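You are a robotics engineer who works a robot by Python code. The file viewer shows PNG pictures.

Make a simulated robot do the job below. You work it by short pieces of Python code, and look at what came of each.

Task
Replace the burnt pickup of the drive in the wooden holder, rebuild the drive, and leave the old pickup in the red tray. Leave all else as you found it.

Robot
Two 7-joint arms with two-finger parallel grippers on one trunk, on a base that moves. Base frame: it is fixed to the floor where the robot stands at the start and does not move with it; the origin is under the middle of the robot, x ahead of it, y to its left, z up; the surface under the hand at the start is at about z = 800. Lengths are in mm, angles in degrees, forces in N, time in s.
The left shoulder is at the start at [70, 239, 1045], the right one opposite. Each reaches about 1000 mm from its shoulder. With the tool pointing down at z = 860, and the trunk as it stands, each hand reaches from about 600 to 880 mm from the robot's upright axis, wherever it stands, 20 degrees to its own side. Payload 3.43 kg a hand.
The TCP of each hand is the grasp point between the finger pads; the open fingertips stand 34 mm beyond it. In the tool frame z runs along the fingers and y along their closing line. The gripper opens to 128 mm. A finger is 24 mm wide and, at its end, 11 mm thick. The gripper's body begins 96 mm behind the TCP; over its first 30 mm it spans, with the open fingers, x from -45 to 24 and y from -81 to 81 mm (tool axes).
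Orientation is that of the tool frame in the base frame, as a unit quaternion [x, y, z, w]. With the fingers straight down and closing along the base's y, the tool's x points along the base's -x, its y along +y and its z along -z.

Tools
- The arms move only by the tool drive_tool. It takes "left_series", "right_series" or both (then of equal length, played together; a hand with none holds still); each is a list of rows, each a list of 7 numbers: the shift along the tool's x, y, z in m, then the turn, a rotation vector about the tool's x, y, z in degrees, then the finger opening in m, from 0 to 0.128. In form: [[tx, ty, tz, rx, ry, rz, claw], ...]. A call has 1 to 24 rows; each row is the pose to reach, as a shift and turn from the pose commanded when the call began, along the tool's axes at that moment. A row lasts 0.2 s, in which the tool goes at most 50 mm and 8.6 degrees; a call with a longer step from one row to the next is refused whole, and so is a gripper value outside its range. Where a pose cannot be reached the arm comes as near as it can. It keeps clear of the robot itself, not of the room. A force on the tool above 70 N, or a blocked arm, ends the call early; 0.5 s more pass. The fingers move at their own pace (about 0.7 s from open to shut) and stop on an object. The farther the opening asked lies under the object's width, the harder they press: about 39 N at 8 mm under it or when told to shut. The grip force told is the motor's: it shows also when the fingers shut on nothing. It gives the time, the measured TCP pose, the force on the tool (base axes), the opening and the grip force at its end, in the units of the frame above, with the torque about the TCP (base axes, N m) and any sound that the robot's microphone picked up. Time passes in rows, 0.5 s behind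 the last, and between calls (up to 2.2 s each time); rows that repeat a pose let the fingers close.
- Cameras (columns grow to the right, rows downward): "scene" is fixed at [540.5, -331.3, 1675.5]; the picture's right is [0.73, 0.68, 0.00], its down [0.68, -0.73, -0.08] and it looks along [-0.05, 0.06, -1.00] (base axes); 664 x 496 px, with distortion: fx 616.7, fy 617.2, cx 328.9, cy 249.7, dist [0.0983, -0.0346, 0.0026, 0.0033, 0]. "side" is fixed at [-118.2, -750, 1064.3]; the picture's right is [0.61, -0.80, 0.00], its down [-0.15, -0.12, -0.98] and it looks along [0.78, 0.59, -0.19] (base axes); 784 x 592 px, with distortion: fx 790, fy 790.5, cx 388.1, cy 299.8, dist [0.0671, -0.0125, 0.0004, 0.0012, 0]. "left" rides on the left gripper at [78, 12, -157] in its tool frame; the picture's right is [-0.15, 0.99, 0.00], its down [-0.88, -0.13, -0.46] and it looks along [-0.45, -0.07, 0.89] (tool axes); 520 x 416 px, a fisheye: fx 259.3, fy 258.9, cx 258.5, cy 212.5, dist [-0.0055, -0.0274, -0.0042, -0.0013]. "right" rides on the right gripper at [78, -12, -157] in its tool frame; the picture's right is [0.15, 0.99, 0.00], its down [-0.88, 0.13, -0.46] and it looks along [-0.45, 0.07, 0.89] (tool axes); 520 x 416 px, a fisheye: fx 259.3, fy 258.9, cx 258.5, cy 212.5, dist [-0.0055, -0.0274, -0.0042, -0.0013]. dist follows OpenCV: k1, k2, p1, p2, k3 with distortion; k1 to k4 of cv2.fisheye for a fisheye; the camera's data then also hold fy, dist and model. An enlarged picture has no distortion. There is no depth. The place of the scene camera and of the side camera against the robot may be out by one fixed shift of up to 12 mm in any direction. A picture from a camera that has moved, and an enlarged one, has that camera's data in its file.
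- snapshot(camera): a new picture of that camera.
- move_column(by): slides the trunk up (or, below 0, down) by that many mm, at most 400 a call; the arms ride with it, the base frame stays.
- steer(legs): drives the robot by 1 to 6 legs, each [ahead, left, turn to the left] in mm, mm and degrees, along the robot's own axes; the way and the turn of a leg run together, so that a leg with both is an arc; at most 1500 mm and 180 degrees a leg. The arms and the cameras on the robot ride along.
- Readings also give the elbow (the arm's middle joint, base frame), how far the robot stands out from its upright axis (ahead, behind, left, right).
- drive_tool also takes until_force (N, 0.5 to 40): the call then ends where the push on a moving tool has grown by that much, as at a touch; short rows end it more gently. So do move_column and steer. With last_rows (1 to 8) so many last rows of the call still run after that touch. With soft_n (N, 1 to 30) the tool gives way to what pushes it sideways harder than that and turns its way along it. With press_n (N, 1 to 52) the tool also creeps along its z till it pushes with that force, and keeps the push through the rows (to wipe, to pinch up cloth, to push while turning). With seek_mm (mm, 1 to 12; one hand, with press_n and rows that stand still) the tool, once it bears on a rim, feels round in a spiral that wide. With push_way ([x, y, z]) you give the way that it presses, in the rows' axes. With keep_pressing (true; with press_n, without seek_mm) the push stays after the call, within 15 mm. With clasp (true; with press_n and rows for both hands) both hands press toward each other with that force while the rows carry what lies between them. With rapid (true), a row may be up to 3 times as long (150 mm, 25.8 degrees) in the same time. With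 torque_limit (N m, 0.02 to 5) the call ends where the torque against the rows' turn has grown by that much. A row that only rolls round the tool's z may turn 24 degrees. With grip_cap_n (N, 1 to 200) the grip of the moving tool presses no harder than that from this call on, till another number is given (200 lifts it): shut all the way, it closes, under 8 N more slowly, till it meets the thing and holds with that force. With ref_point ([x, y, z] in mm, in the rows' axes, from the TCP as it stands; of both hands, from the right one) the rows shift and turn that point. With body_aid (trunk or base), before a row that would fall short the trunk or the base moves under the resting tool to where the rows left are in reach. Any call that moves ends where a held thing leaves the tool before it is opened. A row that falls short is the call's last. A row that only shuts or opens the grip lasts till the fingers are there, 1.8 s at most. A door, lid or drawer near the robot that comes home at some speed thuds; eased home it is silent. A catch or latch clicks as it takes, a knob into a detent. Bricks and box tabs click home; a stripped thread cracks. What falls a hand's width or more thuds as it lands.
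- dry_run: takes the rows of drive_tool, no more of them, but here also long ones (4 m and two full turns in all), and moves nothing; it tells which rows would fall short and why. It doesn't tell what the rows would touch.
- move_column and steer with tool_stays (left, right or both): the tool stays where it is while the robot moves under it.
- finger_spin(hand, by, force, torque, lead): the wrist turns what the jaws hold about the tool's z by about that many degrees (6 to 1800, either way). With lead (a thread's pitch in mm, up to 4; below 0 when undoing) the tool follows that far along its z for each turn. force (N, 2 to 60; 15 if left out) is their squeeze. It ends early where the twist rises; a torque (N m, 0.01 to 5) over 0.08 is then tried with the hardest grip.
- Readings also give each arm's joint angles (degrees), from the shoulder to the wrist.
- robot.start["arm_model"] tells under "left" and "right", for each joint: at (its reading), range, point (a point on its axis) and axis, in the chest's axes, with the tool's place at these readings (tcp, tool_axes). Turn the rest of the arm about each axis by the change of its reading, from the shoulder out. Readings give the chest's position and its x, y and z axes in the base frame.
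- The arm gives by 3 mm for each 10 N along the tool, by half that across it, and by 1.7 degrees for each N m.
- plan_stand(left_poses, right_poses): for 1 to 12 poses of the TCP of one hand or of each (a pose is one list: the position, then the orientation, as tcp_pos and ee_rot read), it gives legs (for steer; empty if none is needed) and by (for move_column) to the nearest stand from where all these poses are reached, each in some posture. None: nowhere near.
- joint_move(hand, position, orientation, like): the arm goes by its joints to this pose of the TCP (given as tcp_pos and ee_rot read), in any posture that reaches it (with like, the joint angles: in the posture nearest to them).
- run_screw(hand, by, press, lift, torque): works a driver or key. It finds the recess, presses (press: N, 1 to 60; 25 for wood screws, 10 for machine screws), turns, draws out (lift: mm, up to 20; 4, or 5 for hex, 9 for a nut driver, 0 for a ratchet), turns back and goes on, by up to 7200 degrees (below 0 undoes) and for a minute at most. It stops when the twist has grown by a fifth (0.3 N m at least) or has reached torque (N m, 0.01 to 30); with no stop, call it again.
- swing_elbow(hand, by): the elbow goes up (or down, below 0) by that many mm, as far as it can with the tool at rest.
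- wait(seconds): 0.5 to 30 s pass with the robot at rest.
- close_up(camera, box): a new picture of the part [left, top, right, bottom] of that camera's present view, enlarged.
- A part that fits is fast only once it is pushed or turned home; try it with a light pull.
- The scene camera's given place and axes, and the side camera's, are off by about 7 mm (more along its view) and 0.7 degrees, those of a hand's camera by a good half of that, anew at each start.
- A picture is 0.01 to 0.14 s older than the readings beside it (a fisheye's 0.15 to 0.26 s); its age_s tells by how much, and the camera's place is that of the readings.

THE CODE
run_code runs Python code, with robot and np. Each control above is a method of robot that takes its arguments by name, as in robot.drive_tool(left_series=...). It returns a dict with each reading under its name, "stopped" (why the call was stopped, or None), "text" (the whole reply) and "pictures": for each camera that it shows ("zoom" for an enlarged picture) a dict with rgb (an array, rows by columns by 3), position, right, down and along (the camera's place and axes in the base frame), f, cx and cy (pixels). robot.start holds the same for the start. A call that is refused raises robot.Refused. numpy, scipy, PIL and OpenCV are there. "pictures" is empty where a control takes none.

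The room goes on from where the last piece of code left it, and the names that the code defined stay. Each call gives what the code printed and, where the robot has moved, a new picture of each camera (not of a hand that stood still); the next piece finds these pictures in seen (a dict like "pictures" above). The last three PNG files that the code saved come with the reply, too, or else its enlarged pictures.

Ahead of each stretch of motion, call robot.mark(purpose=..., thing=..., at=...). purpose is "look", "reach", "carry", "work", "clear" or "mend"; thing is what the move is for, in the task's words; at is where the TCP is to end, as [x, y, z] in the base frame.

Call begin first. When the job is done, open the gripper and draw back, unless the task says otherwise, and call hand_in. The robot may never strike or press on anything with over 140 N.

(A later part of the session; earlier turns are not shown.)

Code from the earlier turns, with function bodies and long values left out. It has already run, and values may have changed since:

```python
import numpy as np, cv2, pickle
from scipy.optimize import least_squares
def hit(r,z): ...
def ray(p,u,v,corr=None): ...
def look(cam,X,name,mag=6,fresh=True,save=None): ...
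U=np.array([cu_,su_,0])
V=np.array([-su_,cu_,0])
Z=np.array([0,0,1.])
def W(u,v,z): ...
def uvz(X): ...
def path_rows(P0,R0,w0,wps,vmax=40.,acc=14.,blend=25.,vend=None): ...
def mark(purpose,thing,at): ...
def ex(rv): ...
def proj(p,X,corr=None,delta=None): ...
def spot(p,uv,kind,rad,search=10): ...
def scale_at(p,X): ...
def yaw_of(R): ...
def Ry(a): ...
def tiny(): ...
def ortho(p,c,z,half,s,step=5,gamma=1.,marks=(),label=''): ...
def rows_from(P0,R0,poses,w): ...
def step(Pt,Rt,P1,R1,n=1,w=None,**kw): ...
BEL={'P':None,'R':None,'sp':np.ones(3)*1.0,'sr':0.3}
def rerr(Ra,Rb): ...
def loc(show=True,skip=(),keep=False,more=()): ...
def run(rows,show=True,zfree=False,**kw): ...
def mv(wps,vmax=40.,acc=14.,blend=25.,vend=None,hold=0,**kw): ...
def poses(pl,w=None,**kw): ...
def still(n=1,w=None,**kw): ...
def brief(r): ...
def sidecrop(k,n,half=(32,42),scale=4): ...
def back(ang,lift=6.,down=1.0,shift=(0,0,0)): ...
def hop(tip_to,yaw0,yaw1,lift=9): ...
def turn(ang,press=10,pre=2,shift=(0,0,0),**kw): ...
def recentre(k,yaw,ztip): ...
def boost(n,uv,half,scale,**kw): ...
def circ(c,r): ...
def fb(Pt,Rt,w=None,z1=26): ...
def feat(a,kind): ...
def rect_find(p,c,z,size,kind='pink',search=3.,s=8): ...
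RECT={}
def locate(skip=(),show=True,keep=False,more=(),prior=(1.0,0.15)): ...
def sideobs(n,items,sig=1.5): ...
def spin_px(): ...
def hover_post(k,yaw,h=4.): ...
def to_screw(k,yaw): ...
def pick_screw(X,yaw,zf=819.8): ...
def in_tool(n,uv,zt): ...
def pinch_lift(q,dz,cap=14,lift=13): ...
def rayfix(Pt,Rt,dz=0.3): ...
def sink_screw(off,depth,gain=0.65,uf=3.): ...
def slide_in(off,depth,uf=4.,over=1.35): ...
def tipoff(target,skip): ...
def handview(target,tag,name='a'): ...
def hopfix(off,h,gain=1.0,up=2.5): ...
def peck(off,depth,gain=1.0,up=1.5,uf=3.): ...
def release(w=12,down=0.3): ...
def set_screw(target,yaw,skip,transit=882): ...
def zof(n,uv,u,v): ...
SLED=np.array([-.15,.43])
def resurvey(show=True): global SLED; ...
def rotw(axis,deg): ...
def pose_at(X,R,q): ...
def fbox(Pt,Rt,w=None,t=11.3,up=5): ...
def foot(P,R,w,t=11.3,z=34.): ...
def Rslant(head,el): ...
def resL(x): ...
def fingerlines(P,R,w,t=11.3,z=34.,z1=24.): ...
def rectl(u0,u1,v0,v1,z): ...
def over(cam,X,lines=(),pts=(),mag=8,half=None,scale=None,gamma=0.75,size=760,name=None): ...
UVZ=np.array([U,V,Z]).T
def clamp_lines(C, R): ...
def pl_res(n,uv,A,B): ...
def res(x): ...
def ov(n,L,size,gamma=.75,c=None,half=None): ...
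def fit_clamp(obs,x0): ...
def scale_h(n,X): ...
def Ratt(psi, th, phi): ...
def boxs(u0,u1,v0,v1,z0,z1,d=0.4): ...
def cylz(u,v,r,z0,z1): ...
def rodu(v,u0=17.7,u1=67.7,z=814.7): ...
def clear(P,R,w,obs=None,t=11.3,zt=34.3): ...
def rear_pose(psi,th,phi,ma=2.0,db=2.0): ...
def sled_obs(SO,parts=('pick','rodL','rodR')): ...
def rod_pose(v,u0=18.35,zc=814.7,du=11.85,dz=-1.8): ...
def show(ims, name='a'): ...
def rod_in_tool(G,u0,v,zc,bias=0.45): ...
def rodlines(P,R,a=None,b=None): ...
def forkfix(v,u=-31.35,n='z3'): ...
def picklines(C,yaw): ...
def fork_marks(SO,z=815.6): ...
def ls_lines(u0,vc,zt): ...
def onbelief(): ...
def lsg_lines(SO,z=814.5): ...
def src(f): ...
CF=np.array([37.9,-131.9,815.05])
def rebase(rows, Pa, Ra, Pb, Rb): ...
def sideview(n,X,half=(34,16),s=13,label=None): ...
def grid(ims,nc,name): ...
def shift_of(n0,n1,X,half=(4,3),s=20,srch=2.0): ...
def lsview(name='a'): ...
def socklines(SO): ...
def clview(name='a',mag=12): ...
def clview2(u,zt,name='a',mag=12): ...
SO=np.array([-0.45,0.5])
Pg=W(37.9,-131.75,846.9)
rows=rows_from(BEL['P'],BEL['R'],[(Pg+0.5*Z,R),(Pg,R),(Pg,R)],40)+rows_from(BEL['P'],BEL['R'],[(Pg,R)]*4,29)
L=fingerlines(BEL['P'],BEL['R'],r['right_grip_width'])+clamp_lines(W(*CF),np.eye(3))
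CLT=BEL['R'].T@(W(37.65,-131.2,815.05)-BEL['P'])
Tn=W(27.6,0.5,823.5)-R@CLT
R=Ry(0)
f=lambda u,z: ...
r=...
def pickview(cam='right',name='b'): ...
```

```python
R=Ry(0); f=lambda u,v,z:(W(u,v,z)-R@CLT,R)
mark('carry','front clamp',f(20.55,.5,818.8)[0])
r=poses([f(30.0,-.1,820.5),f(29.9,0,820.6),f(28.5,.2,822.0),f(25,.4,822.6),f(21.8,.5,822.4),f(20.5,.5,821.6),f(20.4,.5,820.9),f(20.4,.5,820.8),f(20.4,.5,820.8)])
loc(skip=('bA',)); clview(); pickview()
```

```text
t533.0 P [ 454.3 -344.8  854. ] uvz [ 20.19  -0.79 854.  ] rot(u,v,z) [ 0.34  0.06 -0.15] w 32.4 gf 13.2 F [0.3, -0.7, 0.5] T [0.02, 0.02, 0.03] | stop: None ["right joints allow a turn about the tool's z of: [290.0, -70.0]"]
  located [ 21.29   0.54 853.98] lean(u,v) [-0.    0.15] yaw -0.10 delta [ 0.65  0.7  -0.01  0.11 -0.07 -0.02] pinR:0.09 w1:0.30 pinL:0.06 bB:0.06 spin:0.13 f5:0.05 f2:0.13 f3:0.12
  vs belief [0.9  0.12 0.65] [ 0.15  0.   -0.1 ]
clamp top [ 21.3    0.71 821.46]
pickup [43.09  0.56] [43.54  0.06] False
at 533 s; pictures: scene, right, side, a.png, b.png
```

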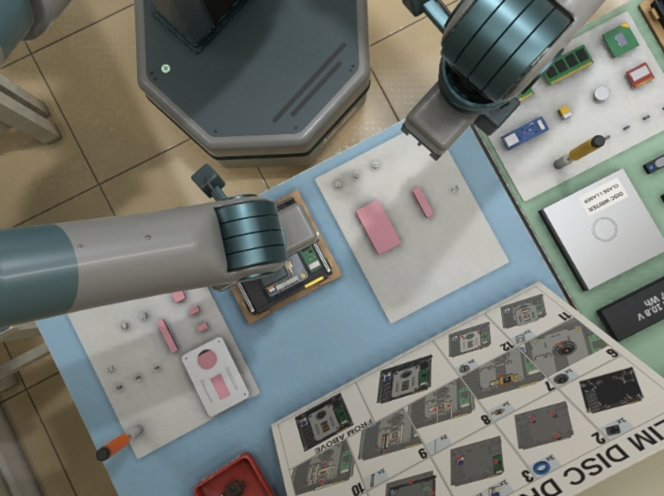

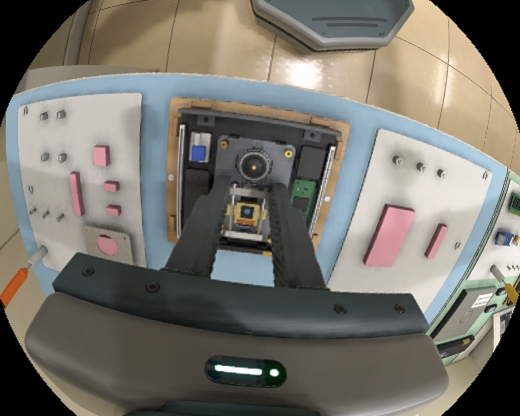

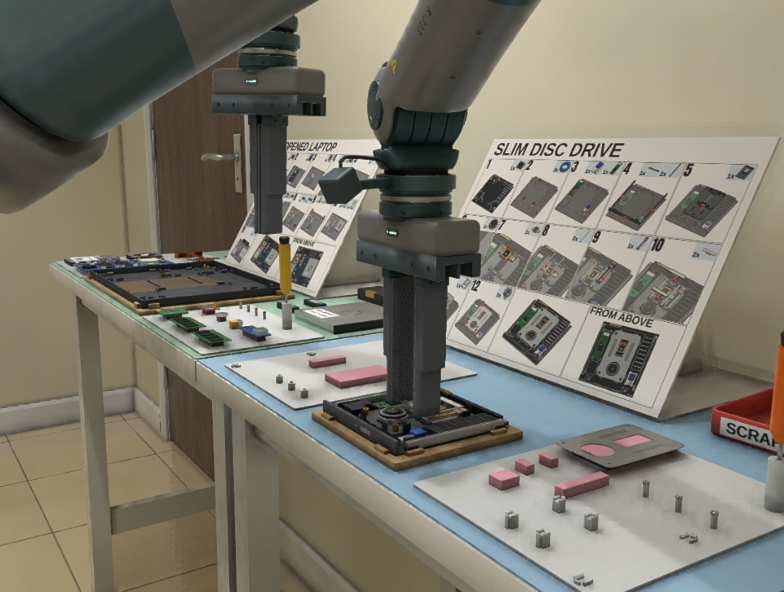

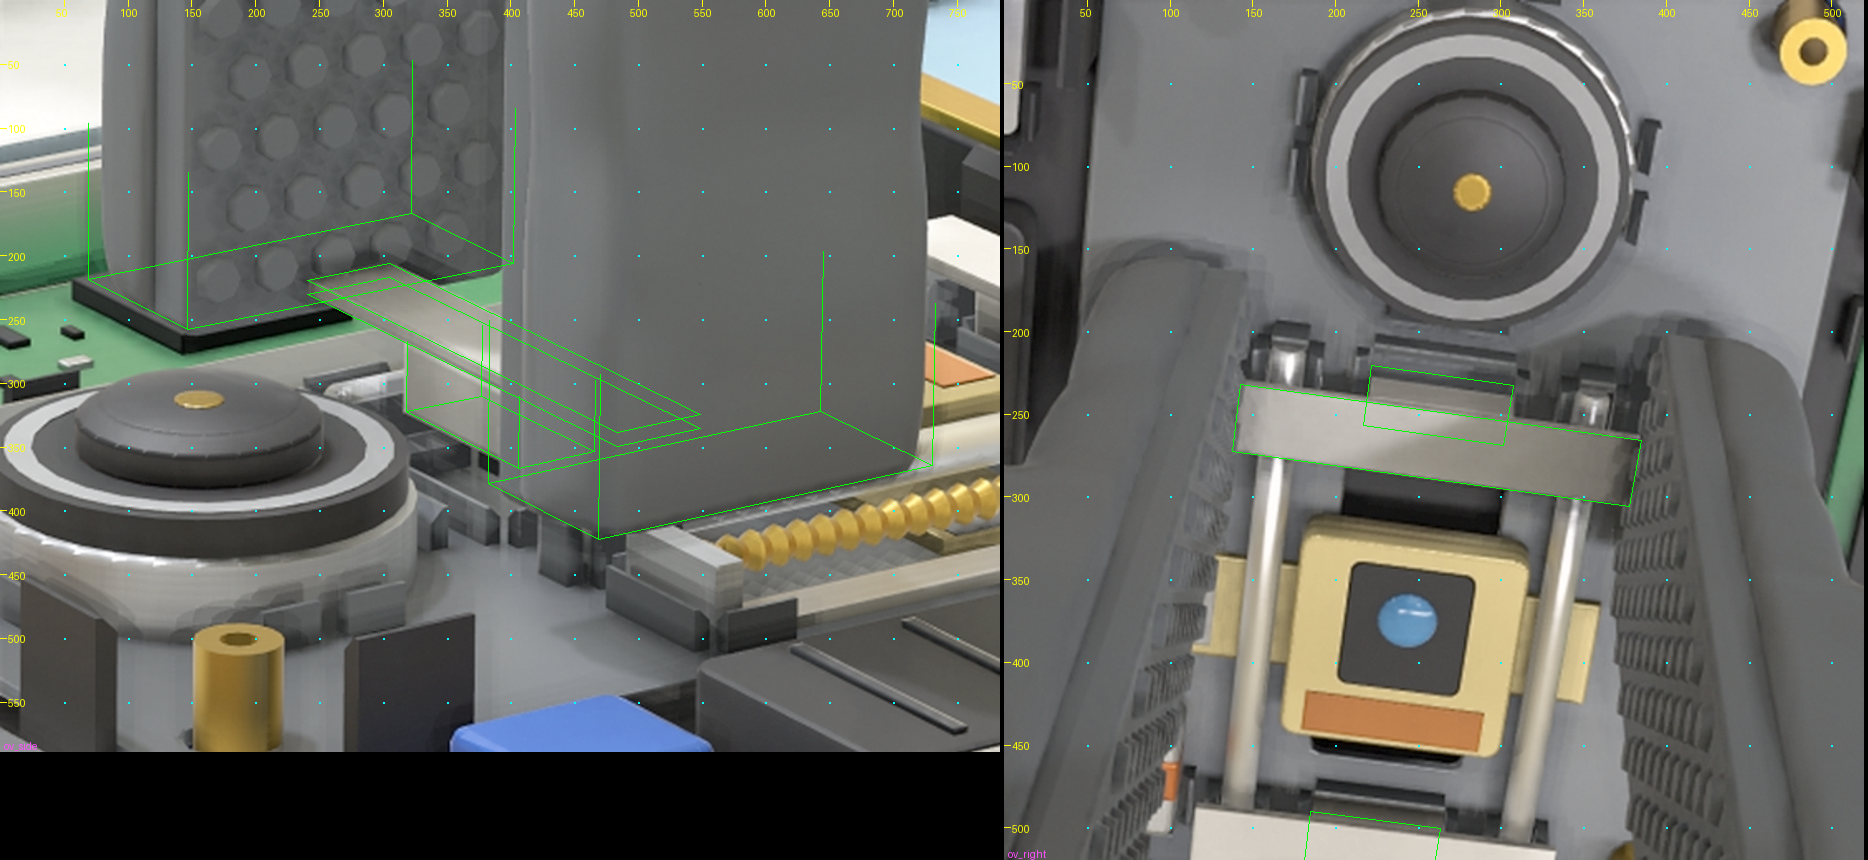

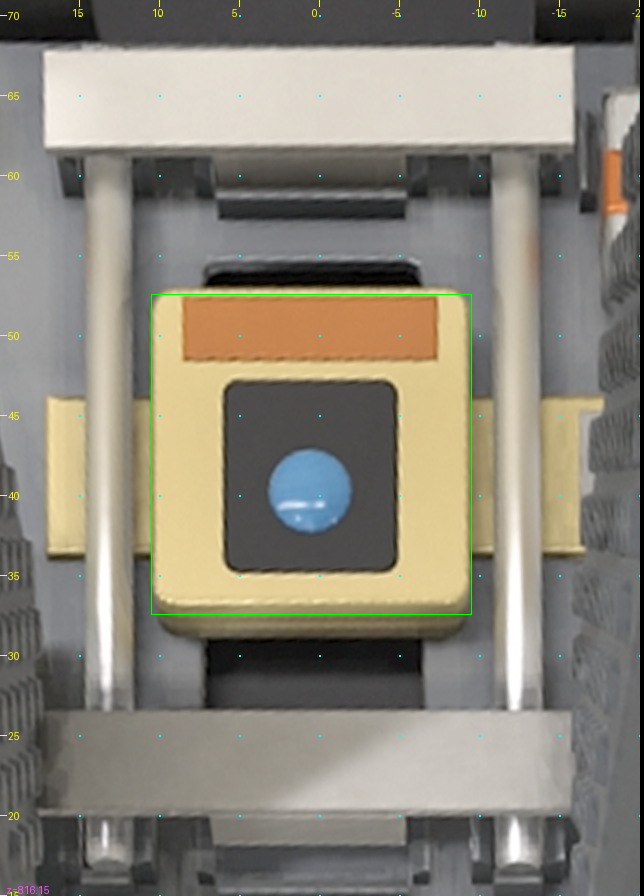

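```python
R=Ry(0); f=lambda u,v,z:(W(u,v,z)-R@CLT,R)
mark('carry','front clamp',f(20.55,.5,818.9)[0])
r=poses([f(20.65,.55,821.1),f(20.55,.55,820.3),f(20.55,.55,819.5),f(20.55,.55,818.9),f(20.55,.55,818.9),f(20.55,.55,818.9)],until_force=3)
loc(skip=('bA',)); clview()
```

```text
t534.4 P [ 454.8 -343.8  852.3] uvz [ 20.32   0.32 852.3 ] rot(u,v,z) [-0.19 -0.27 -0.15] w 32.4 gf 13.9 F [-0.3, -0.1, 0.2] T [-0.02, -0.03, 0.02] | stop: None ["right joints allow a turn about the tool's z of: [290.0, -70.0]"]
  located [ 20.11  -0.05 851.6 ] lean(u,v) [ 0.08 -0.38] yaw -0.07 delta [-0.32  0.51 -0.93  0.03  0.02 -0.05] pinR:0.10 w1:0.29 pinL:0.02 bB:0.15 spin:0.02 f5:0.33 f2:0.10 f3:0.11
  vs belief [-0.42 -0.51  0.18] [-0.38 -0.08 -0.07]
clamp top [ 20.18  -0.18 819.08]
at 534 s; pictures: scene, side, a.png
```

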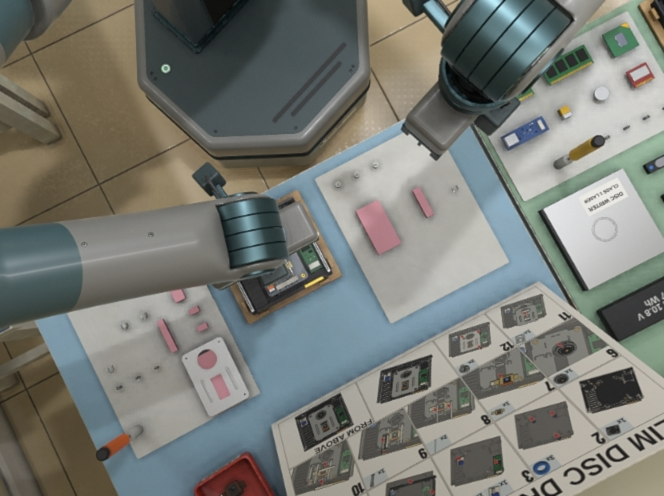

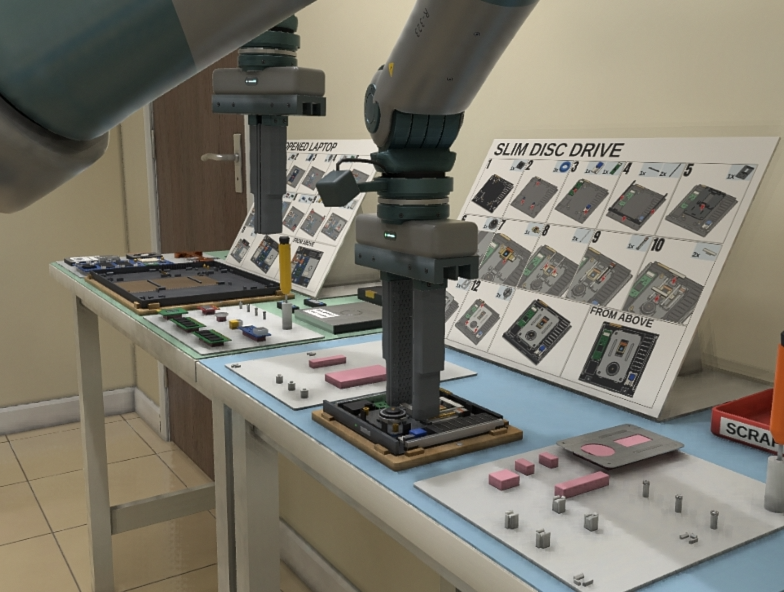

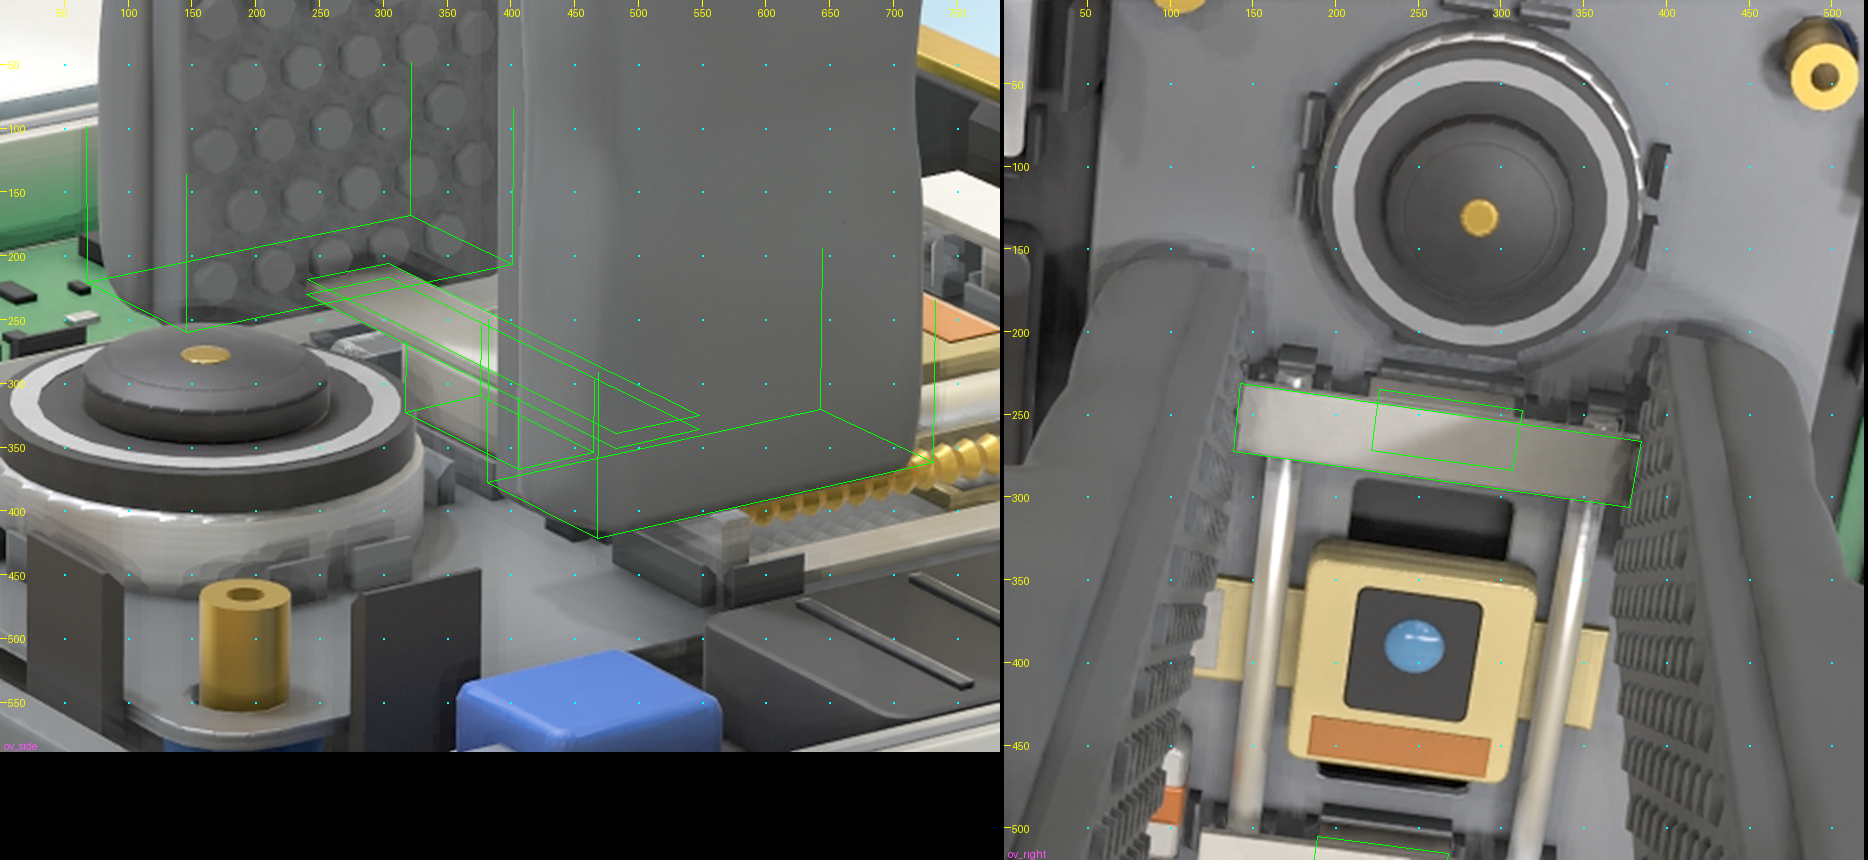

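```python
R0=BEL['R']; P=BEL['P']; R=Ry(0)
mark('work','front clamp',W(26.3,0.2,851.3))
rows=rows_from(P,R0,[(P+0.2*U+0.2*V,R0)]*3,37)+rows_from(P,R0,[(P+0.2*V+2*Z,R0),(W(21.5,0.2,855.3),R),(W(24.5,0.2,855.6),R)],37)+rows_from(P,R0,[(W(26.3,0.2,855.2),R)]*3,9)
r=run(rows)
loc(skip=('bA',))
look('side',W(21,-4,816),'now3',12)
grid([sideview(n,W(21,-4,816),(17,8),27) for n in ['d43','now3']],2,'a')
p=look('right',W(21,0,817),'hr',6)
show([ortho(p,(21,0),818.2,(14,28),16,step=5,gamma=.75)],'b')
```

```text
t537.0 P [ 459.9 -346.1  854. ] uvz [ 25.9   -0.08 854.  ] rot(u,v,z) [0.23 0.04 0.32] w 16.6 gf 0.0 F [0.0, -0.3, 1.1] T [0.01, 0.04, 0.01] | stop: None ["right joints allow a turn about the tool's z of: [290.0, -70.0]"]
  located [ 26.3    0.98 854.57] lean(u,v) [-0.04  0.17] yaw 0.35 delta [ 0.02  0.14 -0.7   0.12 -0.17 -0.06] pinR:0.03 w1:0.21 pinL:0.01 bB:0.02 spin:0.28 f5:0.21 f2:0.23 f3:0.11
  vs belief [ 0.    0.78 -0.63] [0.17 0.04 0.35]
at 537 s; pictures: scene, right, side, a.png, b.png
```

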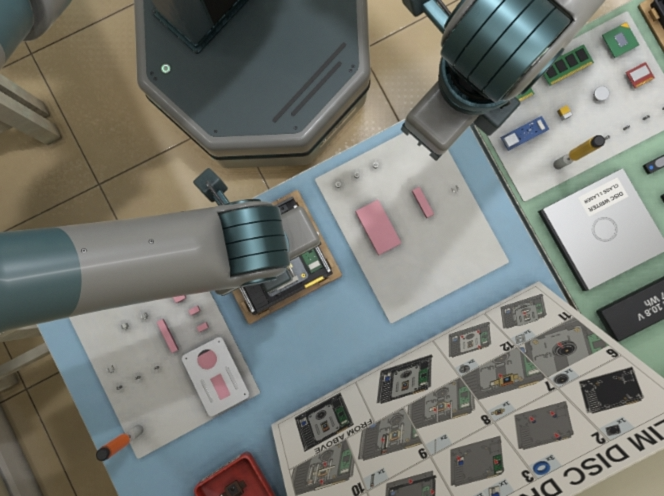

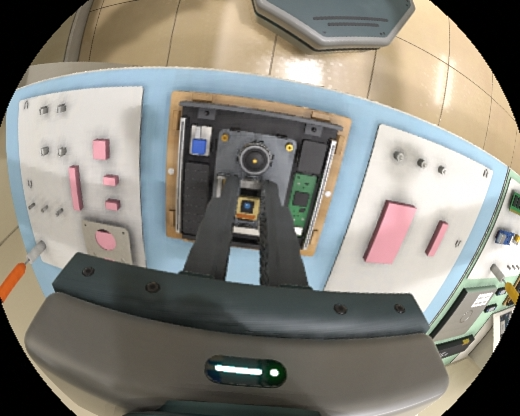

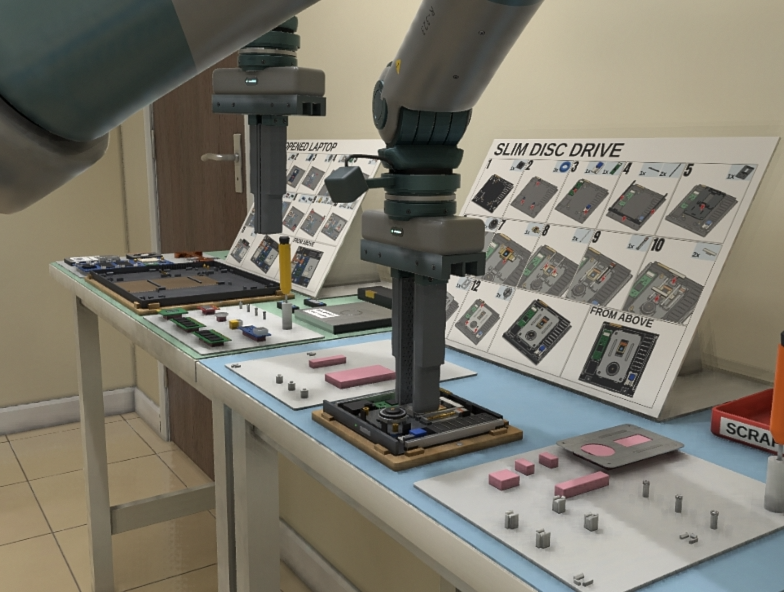

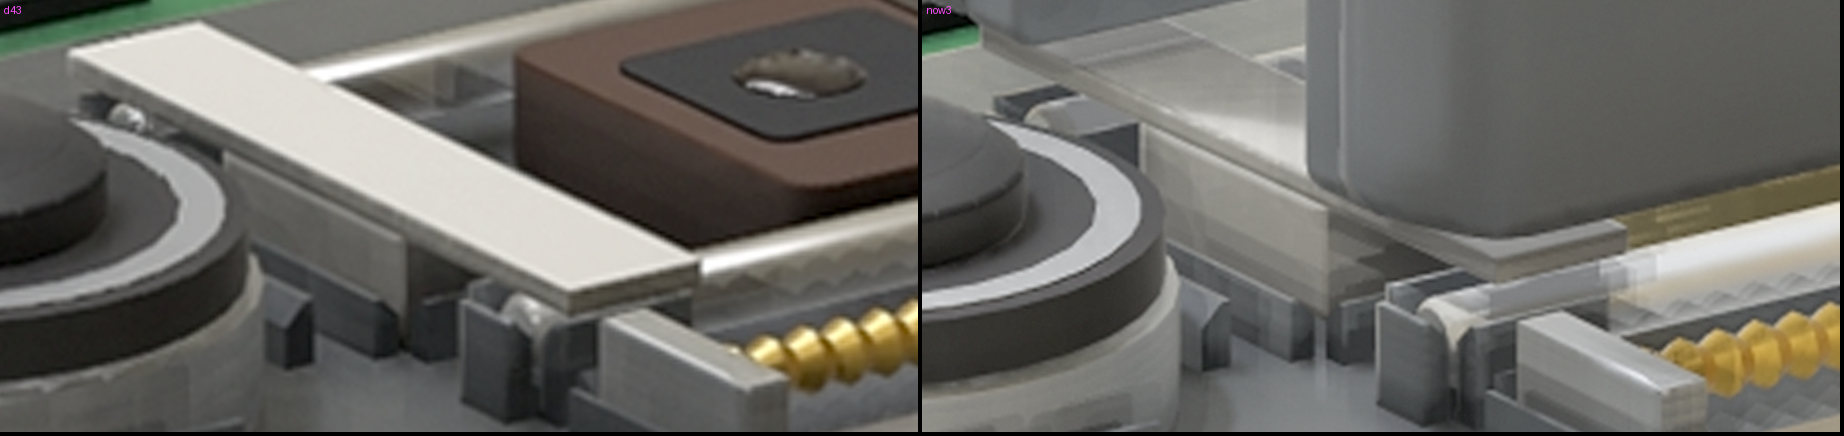

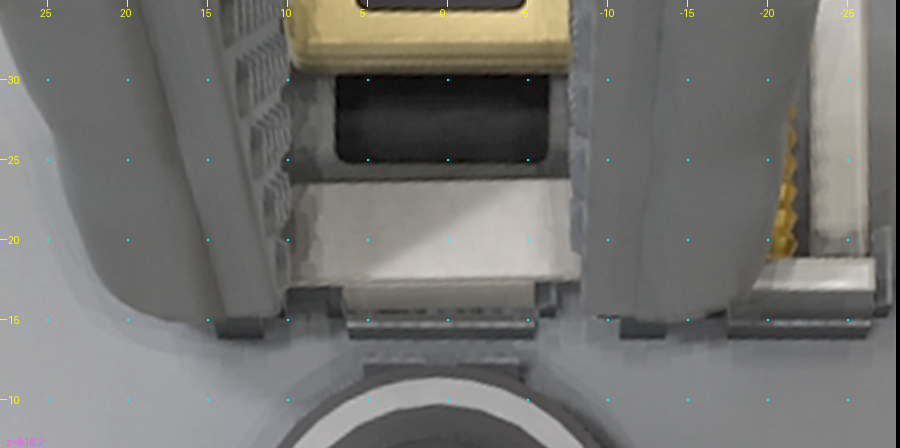

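```python
R=Ry(0); b=W(26.3,0.5,0)
pl=[(b+z*Z,R) for z in (854.2,853.4,852.6,851.8,851.0,850.3,849.6,849.0)]; pl+=[pl[-1]]*2
r=poses(pl,w=9,until_force=9)
loc(skip=('bA',))
look('side',W(21,-4,816),'now3',12)
grid([sideview(n,W(21,-4,816),(17,8),27) for n in ['d43','now3']],2,'a')
p=look('scene',W(131,-145,810),'cv',6)
show([ortho(p,(131.6,-145),810.5,(52,38),9,step=10,gamma=.9)],'b')
```

```text
t539.2 P [ 460.8 -346.6  852.3] uvz [ 26.92  -0.24 852.3 ] rot(u,v,z) [ 0.29 -0.3  -0.15] w 8.2 gf 0.1 F [0.6, 0.6, 7.1] T [0.07, 0.04, 0.01] | stop: None ["right joints allow a turn about the tool's z of: [290.0, -70.0]", 'heard: snap']
  located [ 26.94   0.38 852.06] lean(u,v) [0.09 0.07] yaw -0.08 delta [ 0.4  -0.18  0.27  0.04  0.13  0.02] pinR:0.07 w1:0.23 w3:0.26 pinL:0.05 bB:0.09 spin:0.26 f5:0.02 f2:0.07 f3:0.04
  vs belief [ 0.64 -0.12  3.06] [ 0.07 -0.09 -0.08]
at 539 s; pictures: scene, right, side, a.png, b.png
```

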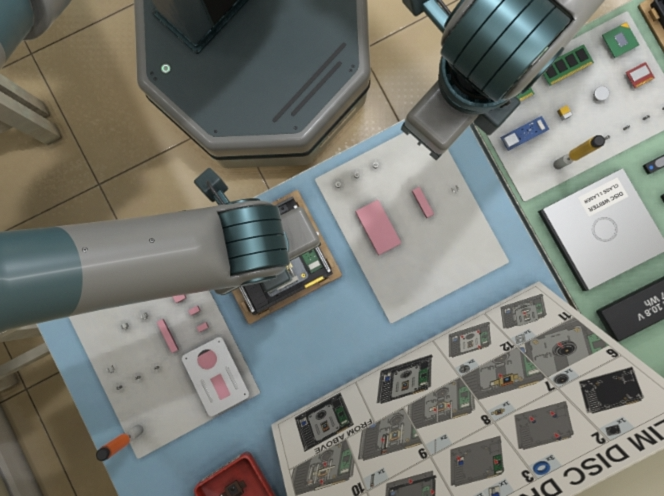

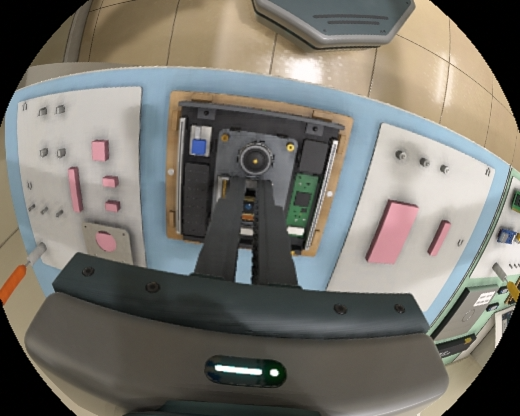

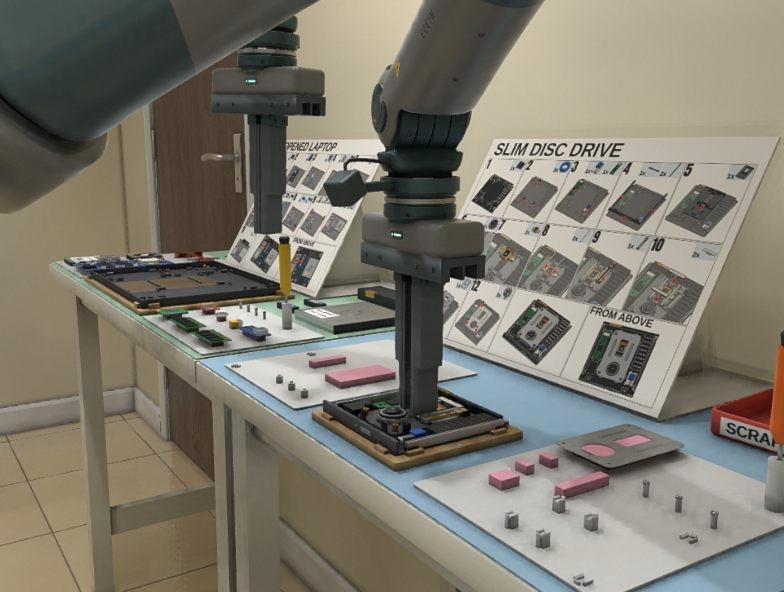

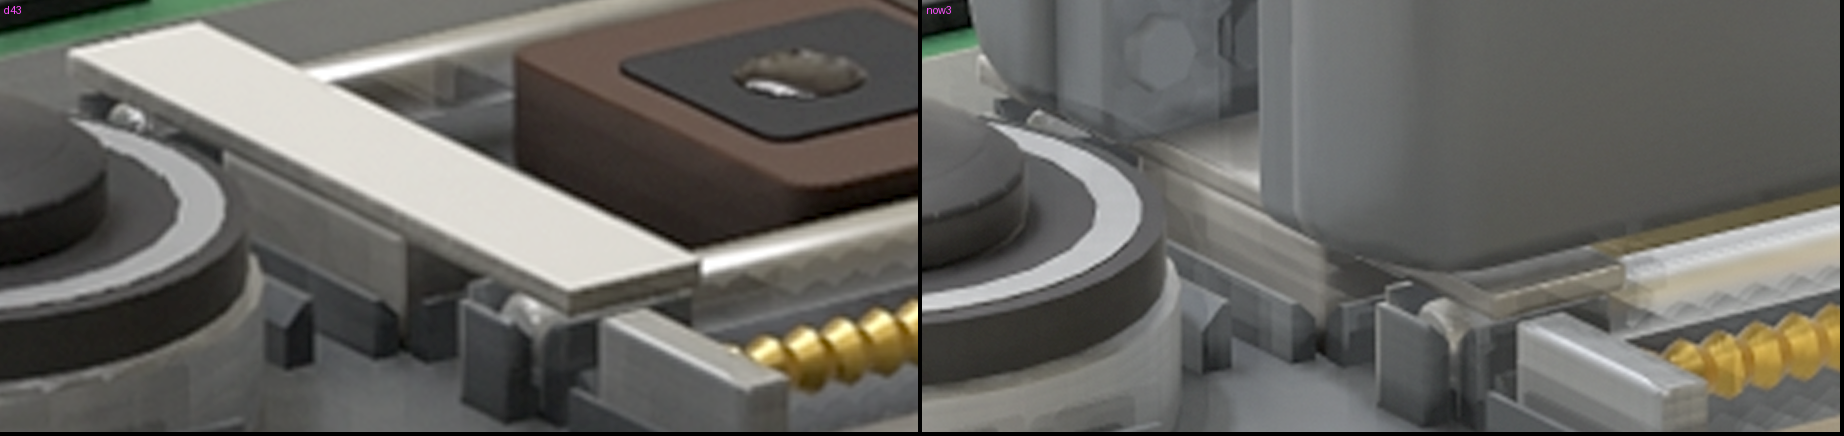

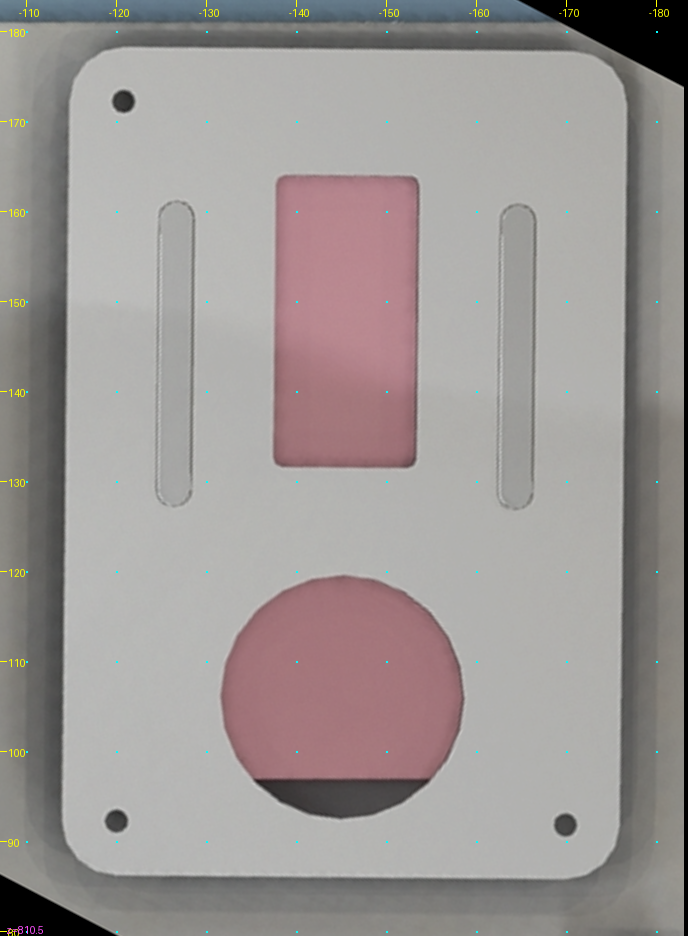

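```python
H={}
for k,g in dict(A=(91.9,-169.8),B=(92.4,-120),C=(172.3,-120.7)).items():
    p=look('scene',W(*g,810.55),'cv'+k,6); X=W(*g,810.55); s=scale_at(p,X); c,a=spot(p,proj(p,X),'dark',1.3*s,2*s); H[k]=uvz(hit(ray(p,*c),810.55)); print(k,H[k],a/s)
CC=(H['A']+H['C'])/2; d=H['C']-H['B']; e=H['B']-H['A']; cy=(np.degrees(np.arctan2(d[1],d[0]))*80+np.degrees(np.arctan2(-e[0],e[1]))*50)/130; print(CC,cy)
R0=BEL['R']; P0=BEL['P']-2.2*Z
up=rows_from(P0,R0,[(P0+d*Z,R0) for d in (1.3,3.0,5.5)],9)
P2=P0+5.5*Z; tgt=W(CC[0],CC[1],843.0)
tail=path_rows(P2,R0,9,[(P2+18*Z,R0,9),(W(CC[0]-4,CC[1]+6,872),Ry(cy),72),(tgt,Ry(cy),72)],vmax=34,acc=10,blend=16,vend=3)
rows=up+rebase(tail,P2,R0,P0,R0); print(len(rows)); rows+=[rows[-1]]*3
BEL['P']=P0; BEL['sp']=np.array([.4,.4,1.0])
mark('reach','cover',tgt)
r=run(rows)
resurvey()
RECT['f1']=((8.2,14.0),'pink')
loc(show=2)
def cover_lines(C,yaw,zt=0.):
    Rz=ex(np.array([0,0,yaw])); f=lambda a,b:C+UVZ@Rz@np.array([a,b,zt])
    t=np.linspace(0,2*np.pi,17)
    return [[f(-46,-31),f(46,-31),f(46,31),f(-46,31),f(-46,-31)]]+[[f(a+1.3*np.cos(x),b+1.3*np.sin(x)) for x in t] for a,b in((-40,-25),(-40,25),(40,25))]
L=fingerlines(BEL['P'],BEL['R'],r['right_grip_width'])+cover_lines(W(*CC),cy)
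show([over('side',W(*CC),L,mag=5,size=1000),over('right',W(*CC)-15*U,L,mag=3,size=860)],'a')
p=look('scene',W(35,0,815),'sc2',6)
show([ortho(p,(30,0),816.15,(50,34),9,step=5,gamma=.75,marks=[[(43+SLED[0]+a,SLED[1]+b) for a,b in[(-10,-10),(10,-10),(10,10),(-10,10),(-10,-10)]]]),sideview(look('side',W(36,-10,815),'now',6),W(36,-10,815),(42,16),14)],'b')
```

```text
A [  91.96 -169.83  810.55] 1.2597888173980403
B [  92.37 -119.92  810.55] 1.252237653876408
C [ 172.33 -120.73  810.55] 1.2446735918149197
[ 132.14 -145.28  810.55] -0.5394326289792638
13
t542.5 P [ 508.5 -518.5  842. ] uvz [ 130.86 -145.22  842.  ] rot(u,v,z) [ 0.13 -0.09 -0.38] w 72.4 gf 0.1 F [-0.5, 0.0, -0.3] T [0.04, -0.02, 0.0] | stop: None ["right joints allow a turn about the tool's z of: [330.0, -40.0]"]
survey bA -0.04 +0.12 | bB -0.00 +0.09 | bC +0.00 +0.04 | w1 -0.02 +0.09 | w2 +0.05 +0.07 | w3 +0.02 +0.07 | spin +0.00 +0.28 SLED [-0.3   0.39]
rejected con [-0.06  0.06] [1.41 1.46 1.86 0.  ]
  located [ 131.01 -144.81  842.07] lean(u,v) [-0.01  0.06] yaw -0.42 delta [ 0.87  0.85 -0.08 -0.02  0.    0.07] pinR:0.09 w1:0.18 w2:0.13 w3:0.09 bC:0.28 bA:0.08 spin:0.10 f2:0.23 f3:0.07 f1:0.10
  vs belief [-1.14  0.47 -0.93] [0.06 0.01 0.12]
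at 543 s; pictures: scene, right, side, a.png, b.png
```

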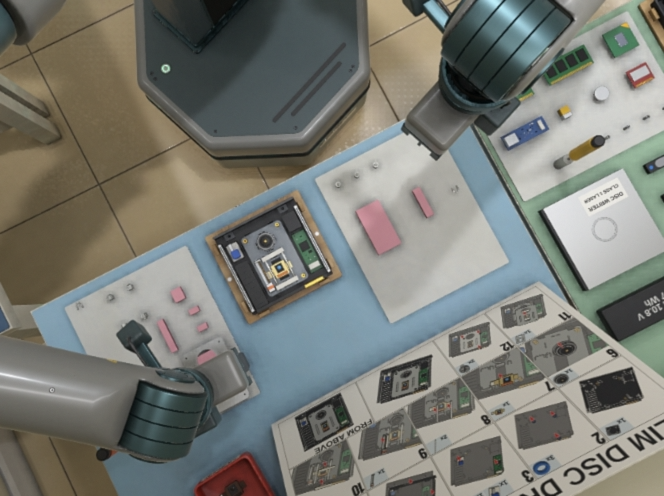

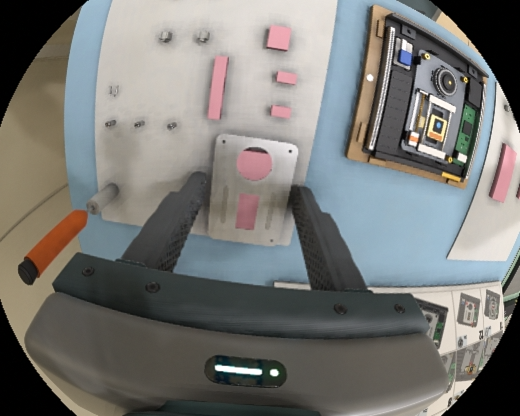

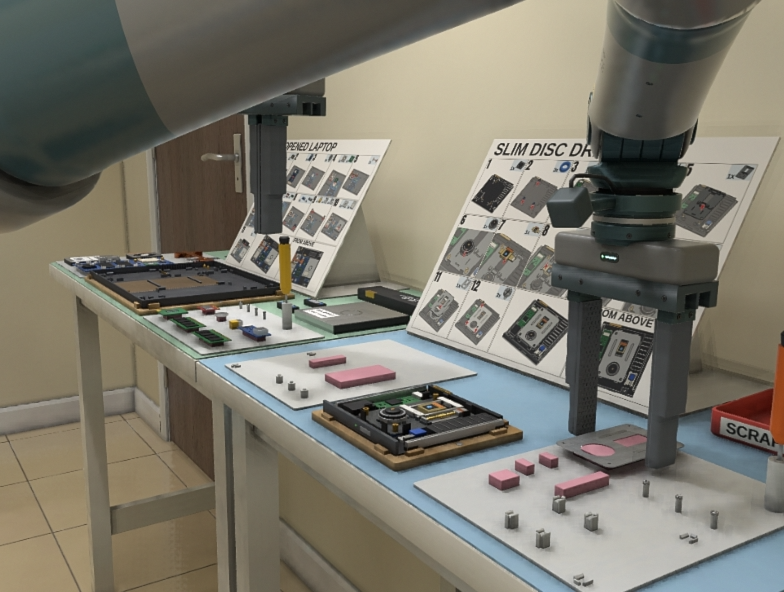

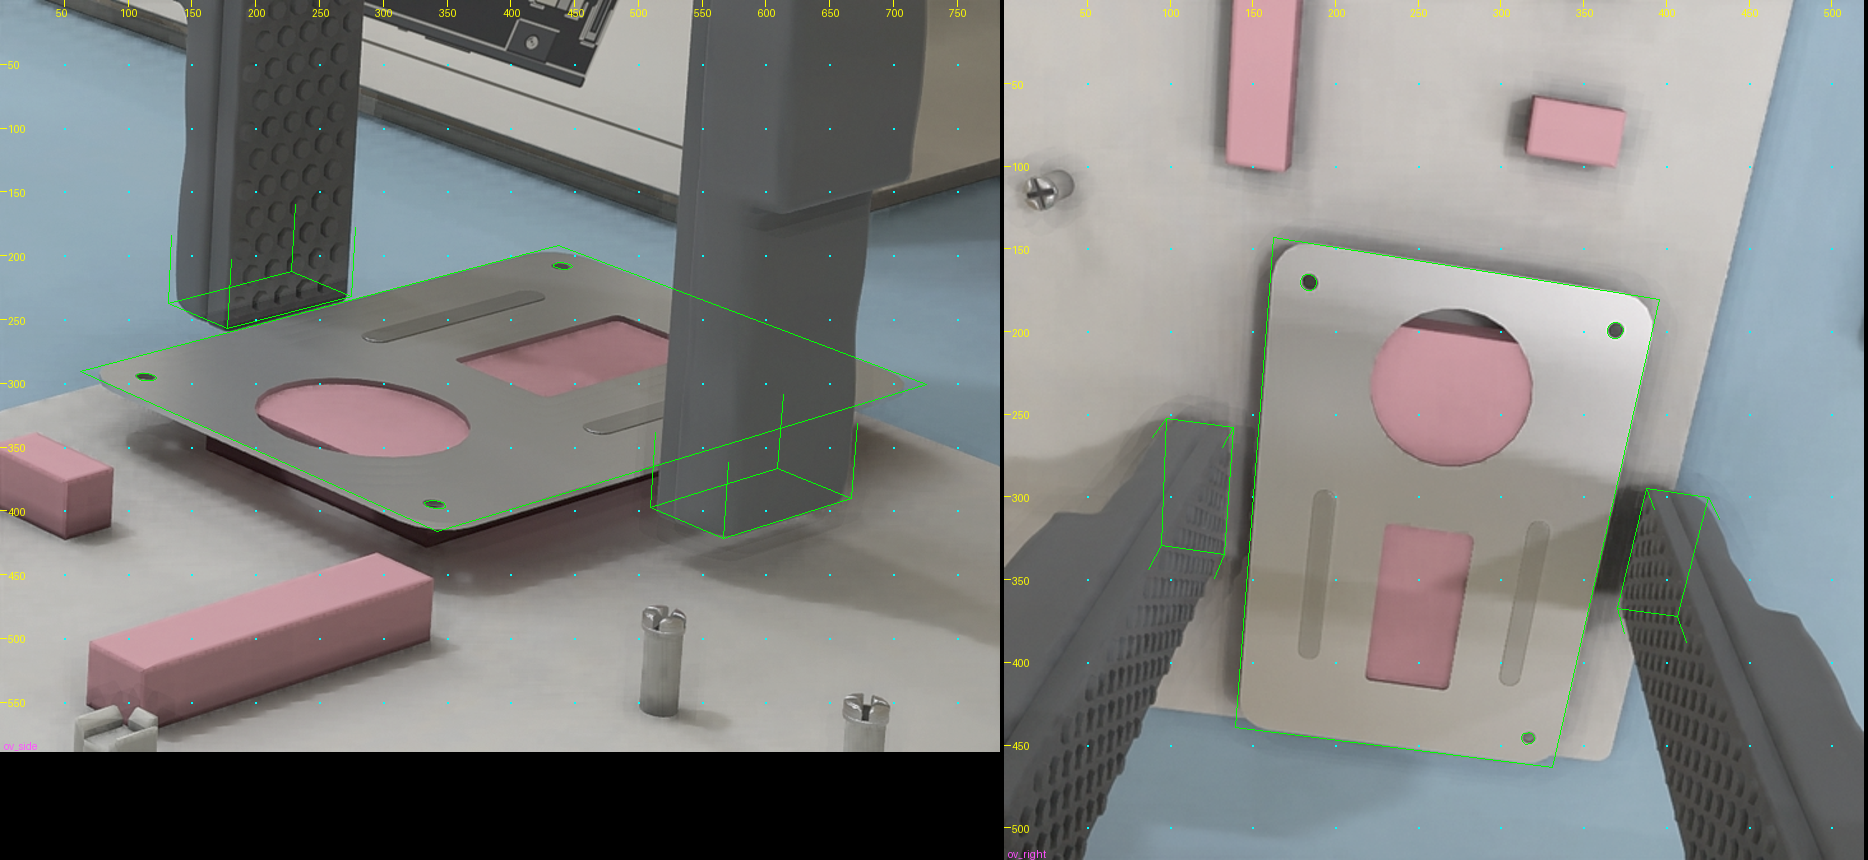

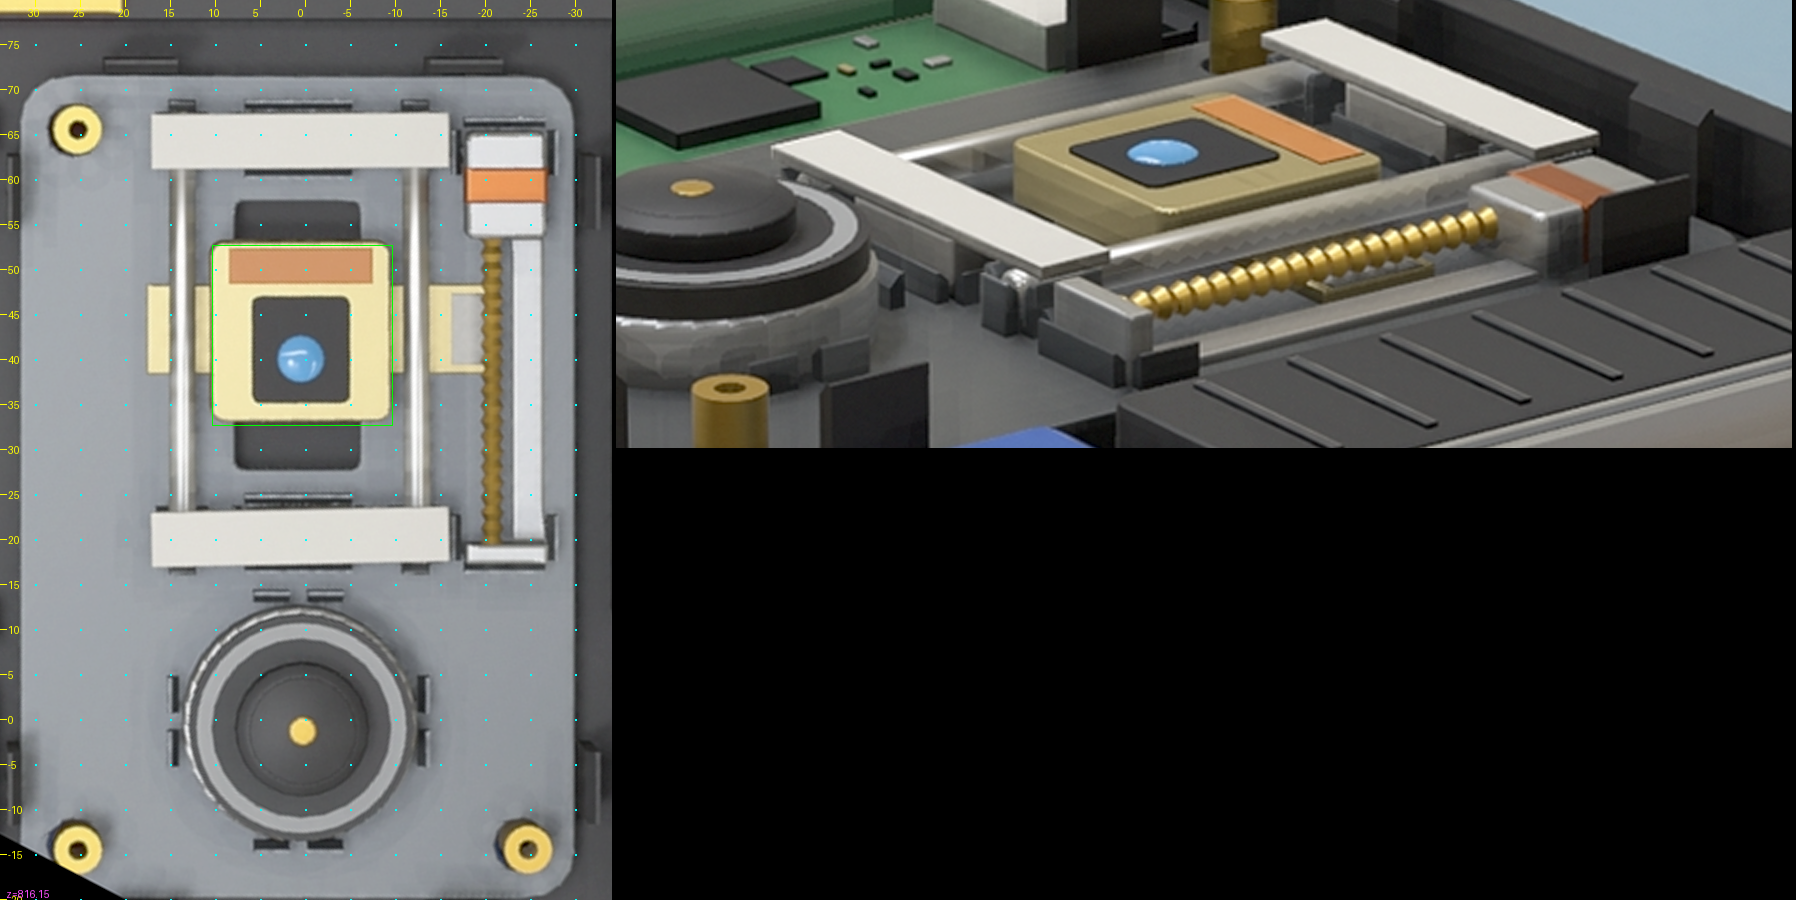

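```python
for k,X,h in [('bossA',W(-14,-25,817),(4,2.5)),('spindle',W(0,0,822),(5,2)),('guide',W(19,-28,813.5),(4,1.2)),('ls front',W(19.5,-23,816),(3,1.5)),('ls motor',W(56,-23,816),(4,1.6)),('clF r',W(21,-16,817),(4,1.5)),('clF l',W(21,16,817),(4,1.5)),('clR r',W(65,-16,817),(4,1.5)),('clR l',W(65,16,817),(4,1.5)),('pick',W(38,0,816),(4,2))]:
    print(k,shift_of('d43','now',X,h))
R=Ry(cy); Pg=W(131.5,-145.3,842.0)
mark('reach','cover',Pg)
rows=rows_from(BEL['P'],BEL['R'],[(Pg,R)]*2,66)+rows_from(BEL['P'],BEL['R'],[(Pg,R)]*4,57)
r=run(rows,grip_cap_n=22)
loc()
def cover_fit(C0,yaw0,z,which='ABC',cam='right',verbose=True):
    D=dict(A=(-40,-25),B=(-40,25),C=(40,25)); Rz=ex(np.array([0,0,yaw0])); got={}
    for k in which:
        X=np.r_[C0[:2],z]+Rz@np.r_[D[k],0]; X=W(*X); p=look(cam,X,'ch'+k,9); s=scale_at(p,X)
        c,a=spot(p,proj(p,X),'dark',1.3*s,1.6*s); got[k]=uvz(hit(ray(p,*c),z))[:2]
        if verbose: print(k,got[k],round(a/s,2))
    f=lambda x:np.concatenate([x[:2]+(ex(np.array([0,0,x[2]]))@np.r_[D[k],0])[:2]-got[k] for k in got])
    s=least_squares(f,np.r_[C0[:2],yaw0]); print('cover',s.x,'res',f(s.x)); return s.x
x=cover_fit(CC,cy,810.55)
CVT=BEL['R'].T@(W(x[0],x[1],810.55)-BEL['P']); CVY=x[2]-yaw_of(BEL['R']); print(CVT,CVY)
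L=fingerlines(BEL['P'],BEL['R'],r['right_grip_width'])+cover_lines(W(x[0],x[1],810.55),x[2])
show([over('side',W(*CC),L,mag=5,size=1000),over('right',W(*CC)-15*U,L,mag=3,size=860)],'a')
```

```text
bossA (np.float64(-0.05), np.float64(0.05), 0.98)
spindle (np.float64(-0.25), np.float64(-0.0), 0.97)
guide (np.float64(-0.2), np.float64(0.05), 0.94)
ls front (np.float64(-0.25), np.float64(-0.0), 0.96)
ls motor (np.float64(-0.25), np.float64(0.05), 0.95)
clF r (np.float64(-0.05), np.float64(0.05), 0.92)
clF l (np.float64(-0.5), np.float64(-0.05), 0.95)
clR r (np.float64(-0.25), np.float64(0.05), 0.91)
clR l (np.float64(-0.4), np.float64(-0.0), 0.98)
pick (np.float64(0.2), np.float64(0.1), 0.68)
t544.2 P [ 508.7 -520.   841.8] uvz [ 131.57 -146.56  841.8 ] rot(u,v,z) [-0.38  0.17 -0.96] w 61.4 gf 19.2 F [-0.1, -0.3, 0.5] T [0.02, 0.02, -0.02] | stop: None ["right joints allow a turn about the tool's z of: [330.0, -40.0]"]
  located [ 131.35 -145.17  841.85] lean(u,v) [-0.13 -0.16] yaw -0.83 delta [ 2.02  0.47  0.24 -0.14 -0.29 -0.  ] pinR:0.14 w1:0.10 w2:0.09 w3:0.17 bC:0.27 bA:0.04 spin:0.07 f2:0.20 f3:0.05 f1:0.19
  vs belief [-0.15  0.13 -0.15] [-0.16  0.13 -0.29]
A [  91.4  -169.64] 1.24
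B [  92.14 -119.86] 1.28
C [ 172.19 -120.78] 1.24
cover [ 131.79 -145.27   -0.78] res [ 0.06 -0.09 -0.01  0.13 -0.06 -0.04]
[-0.51 -0.01 31.29] 0.05266427427706033
at 544 s; pictures: scene, right, side, a.png
```

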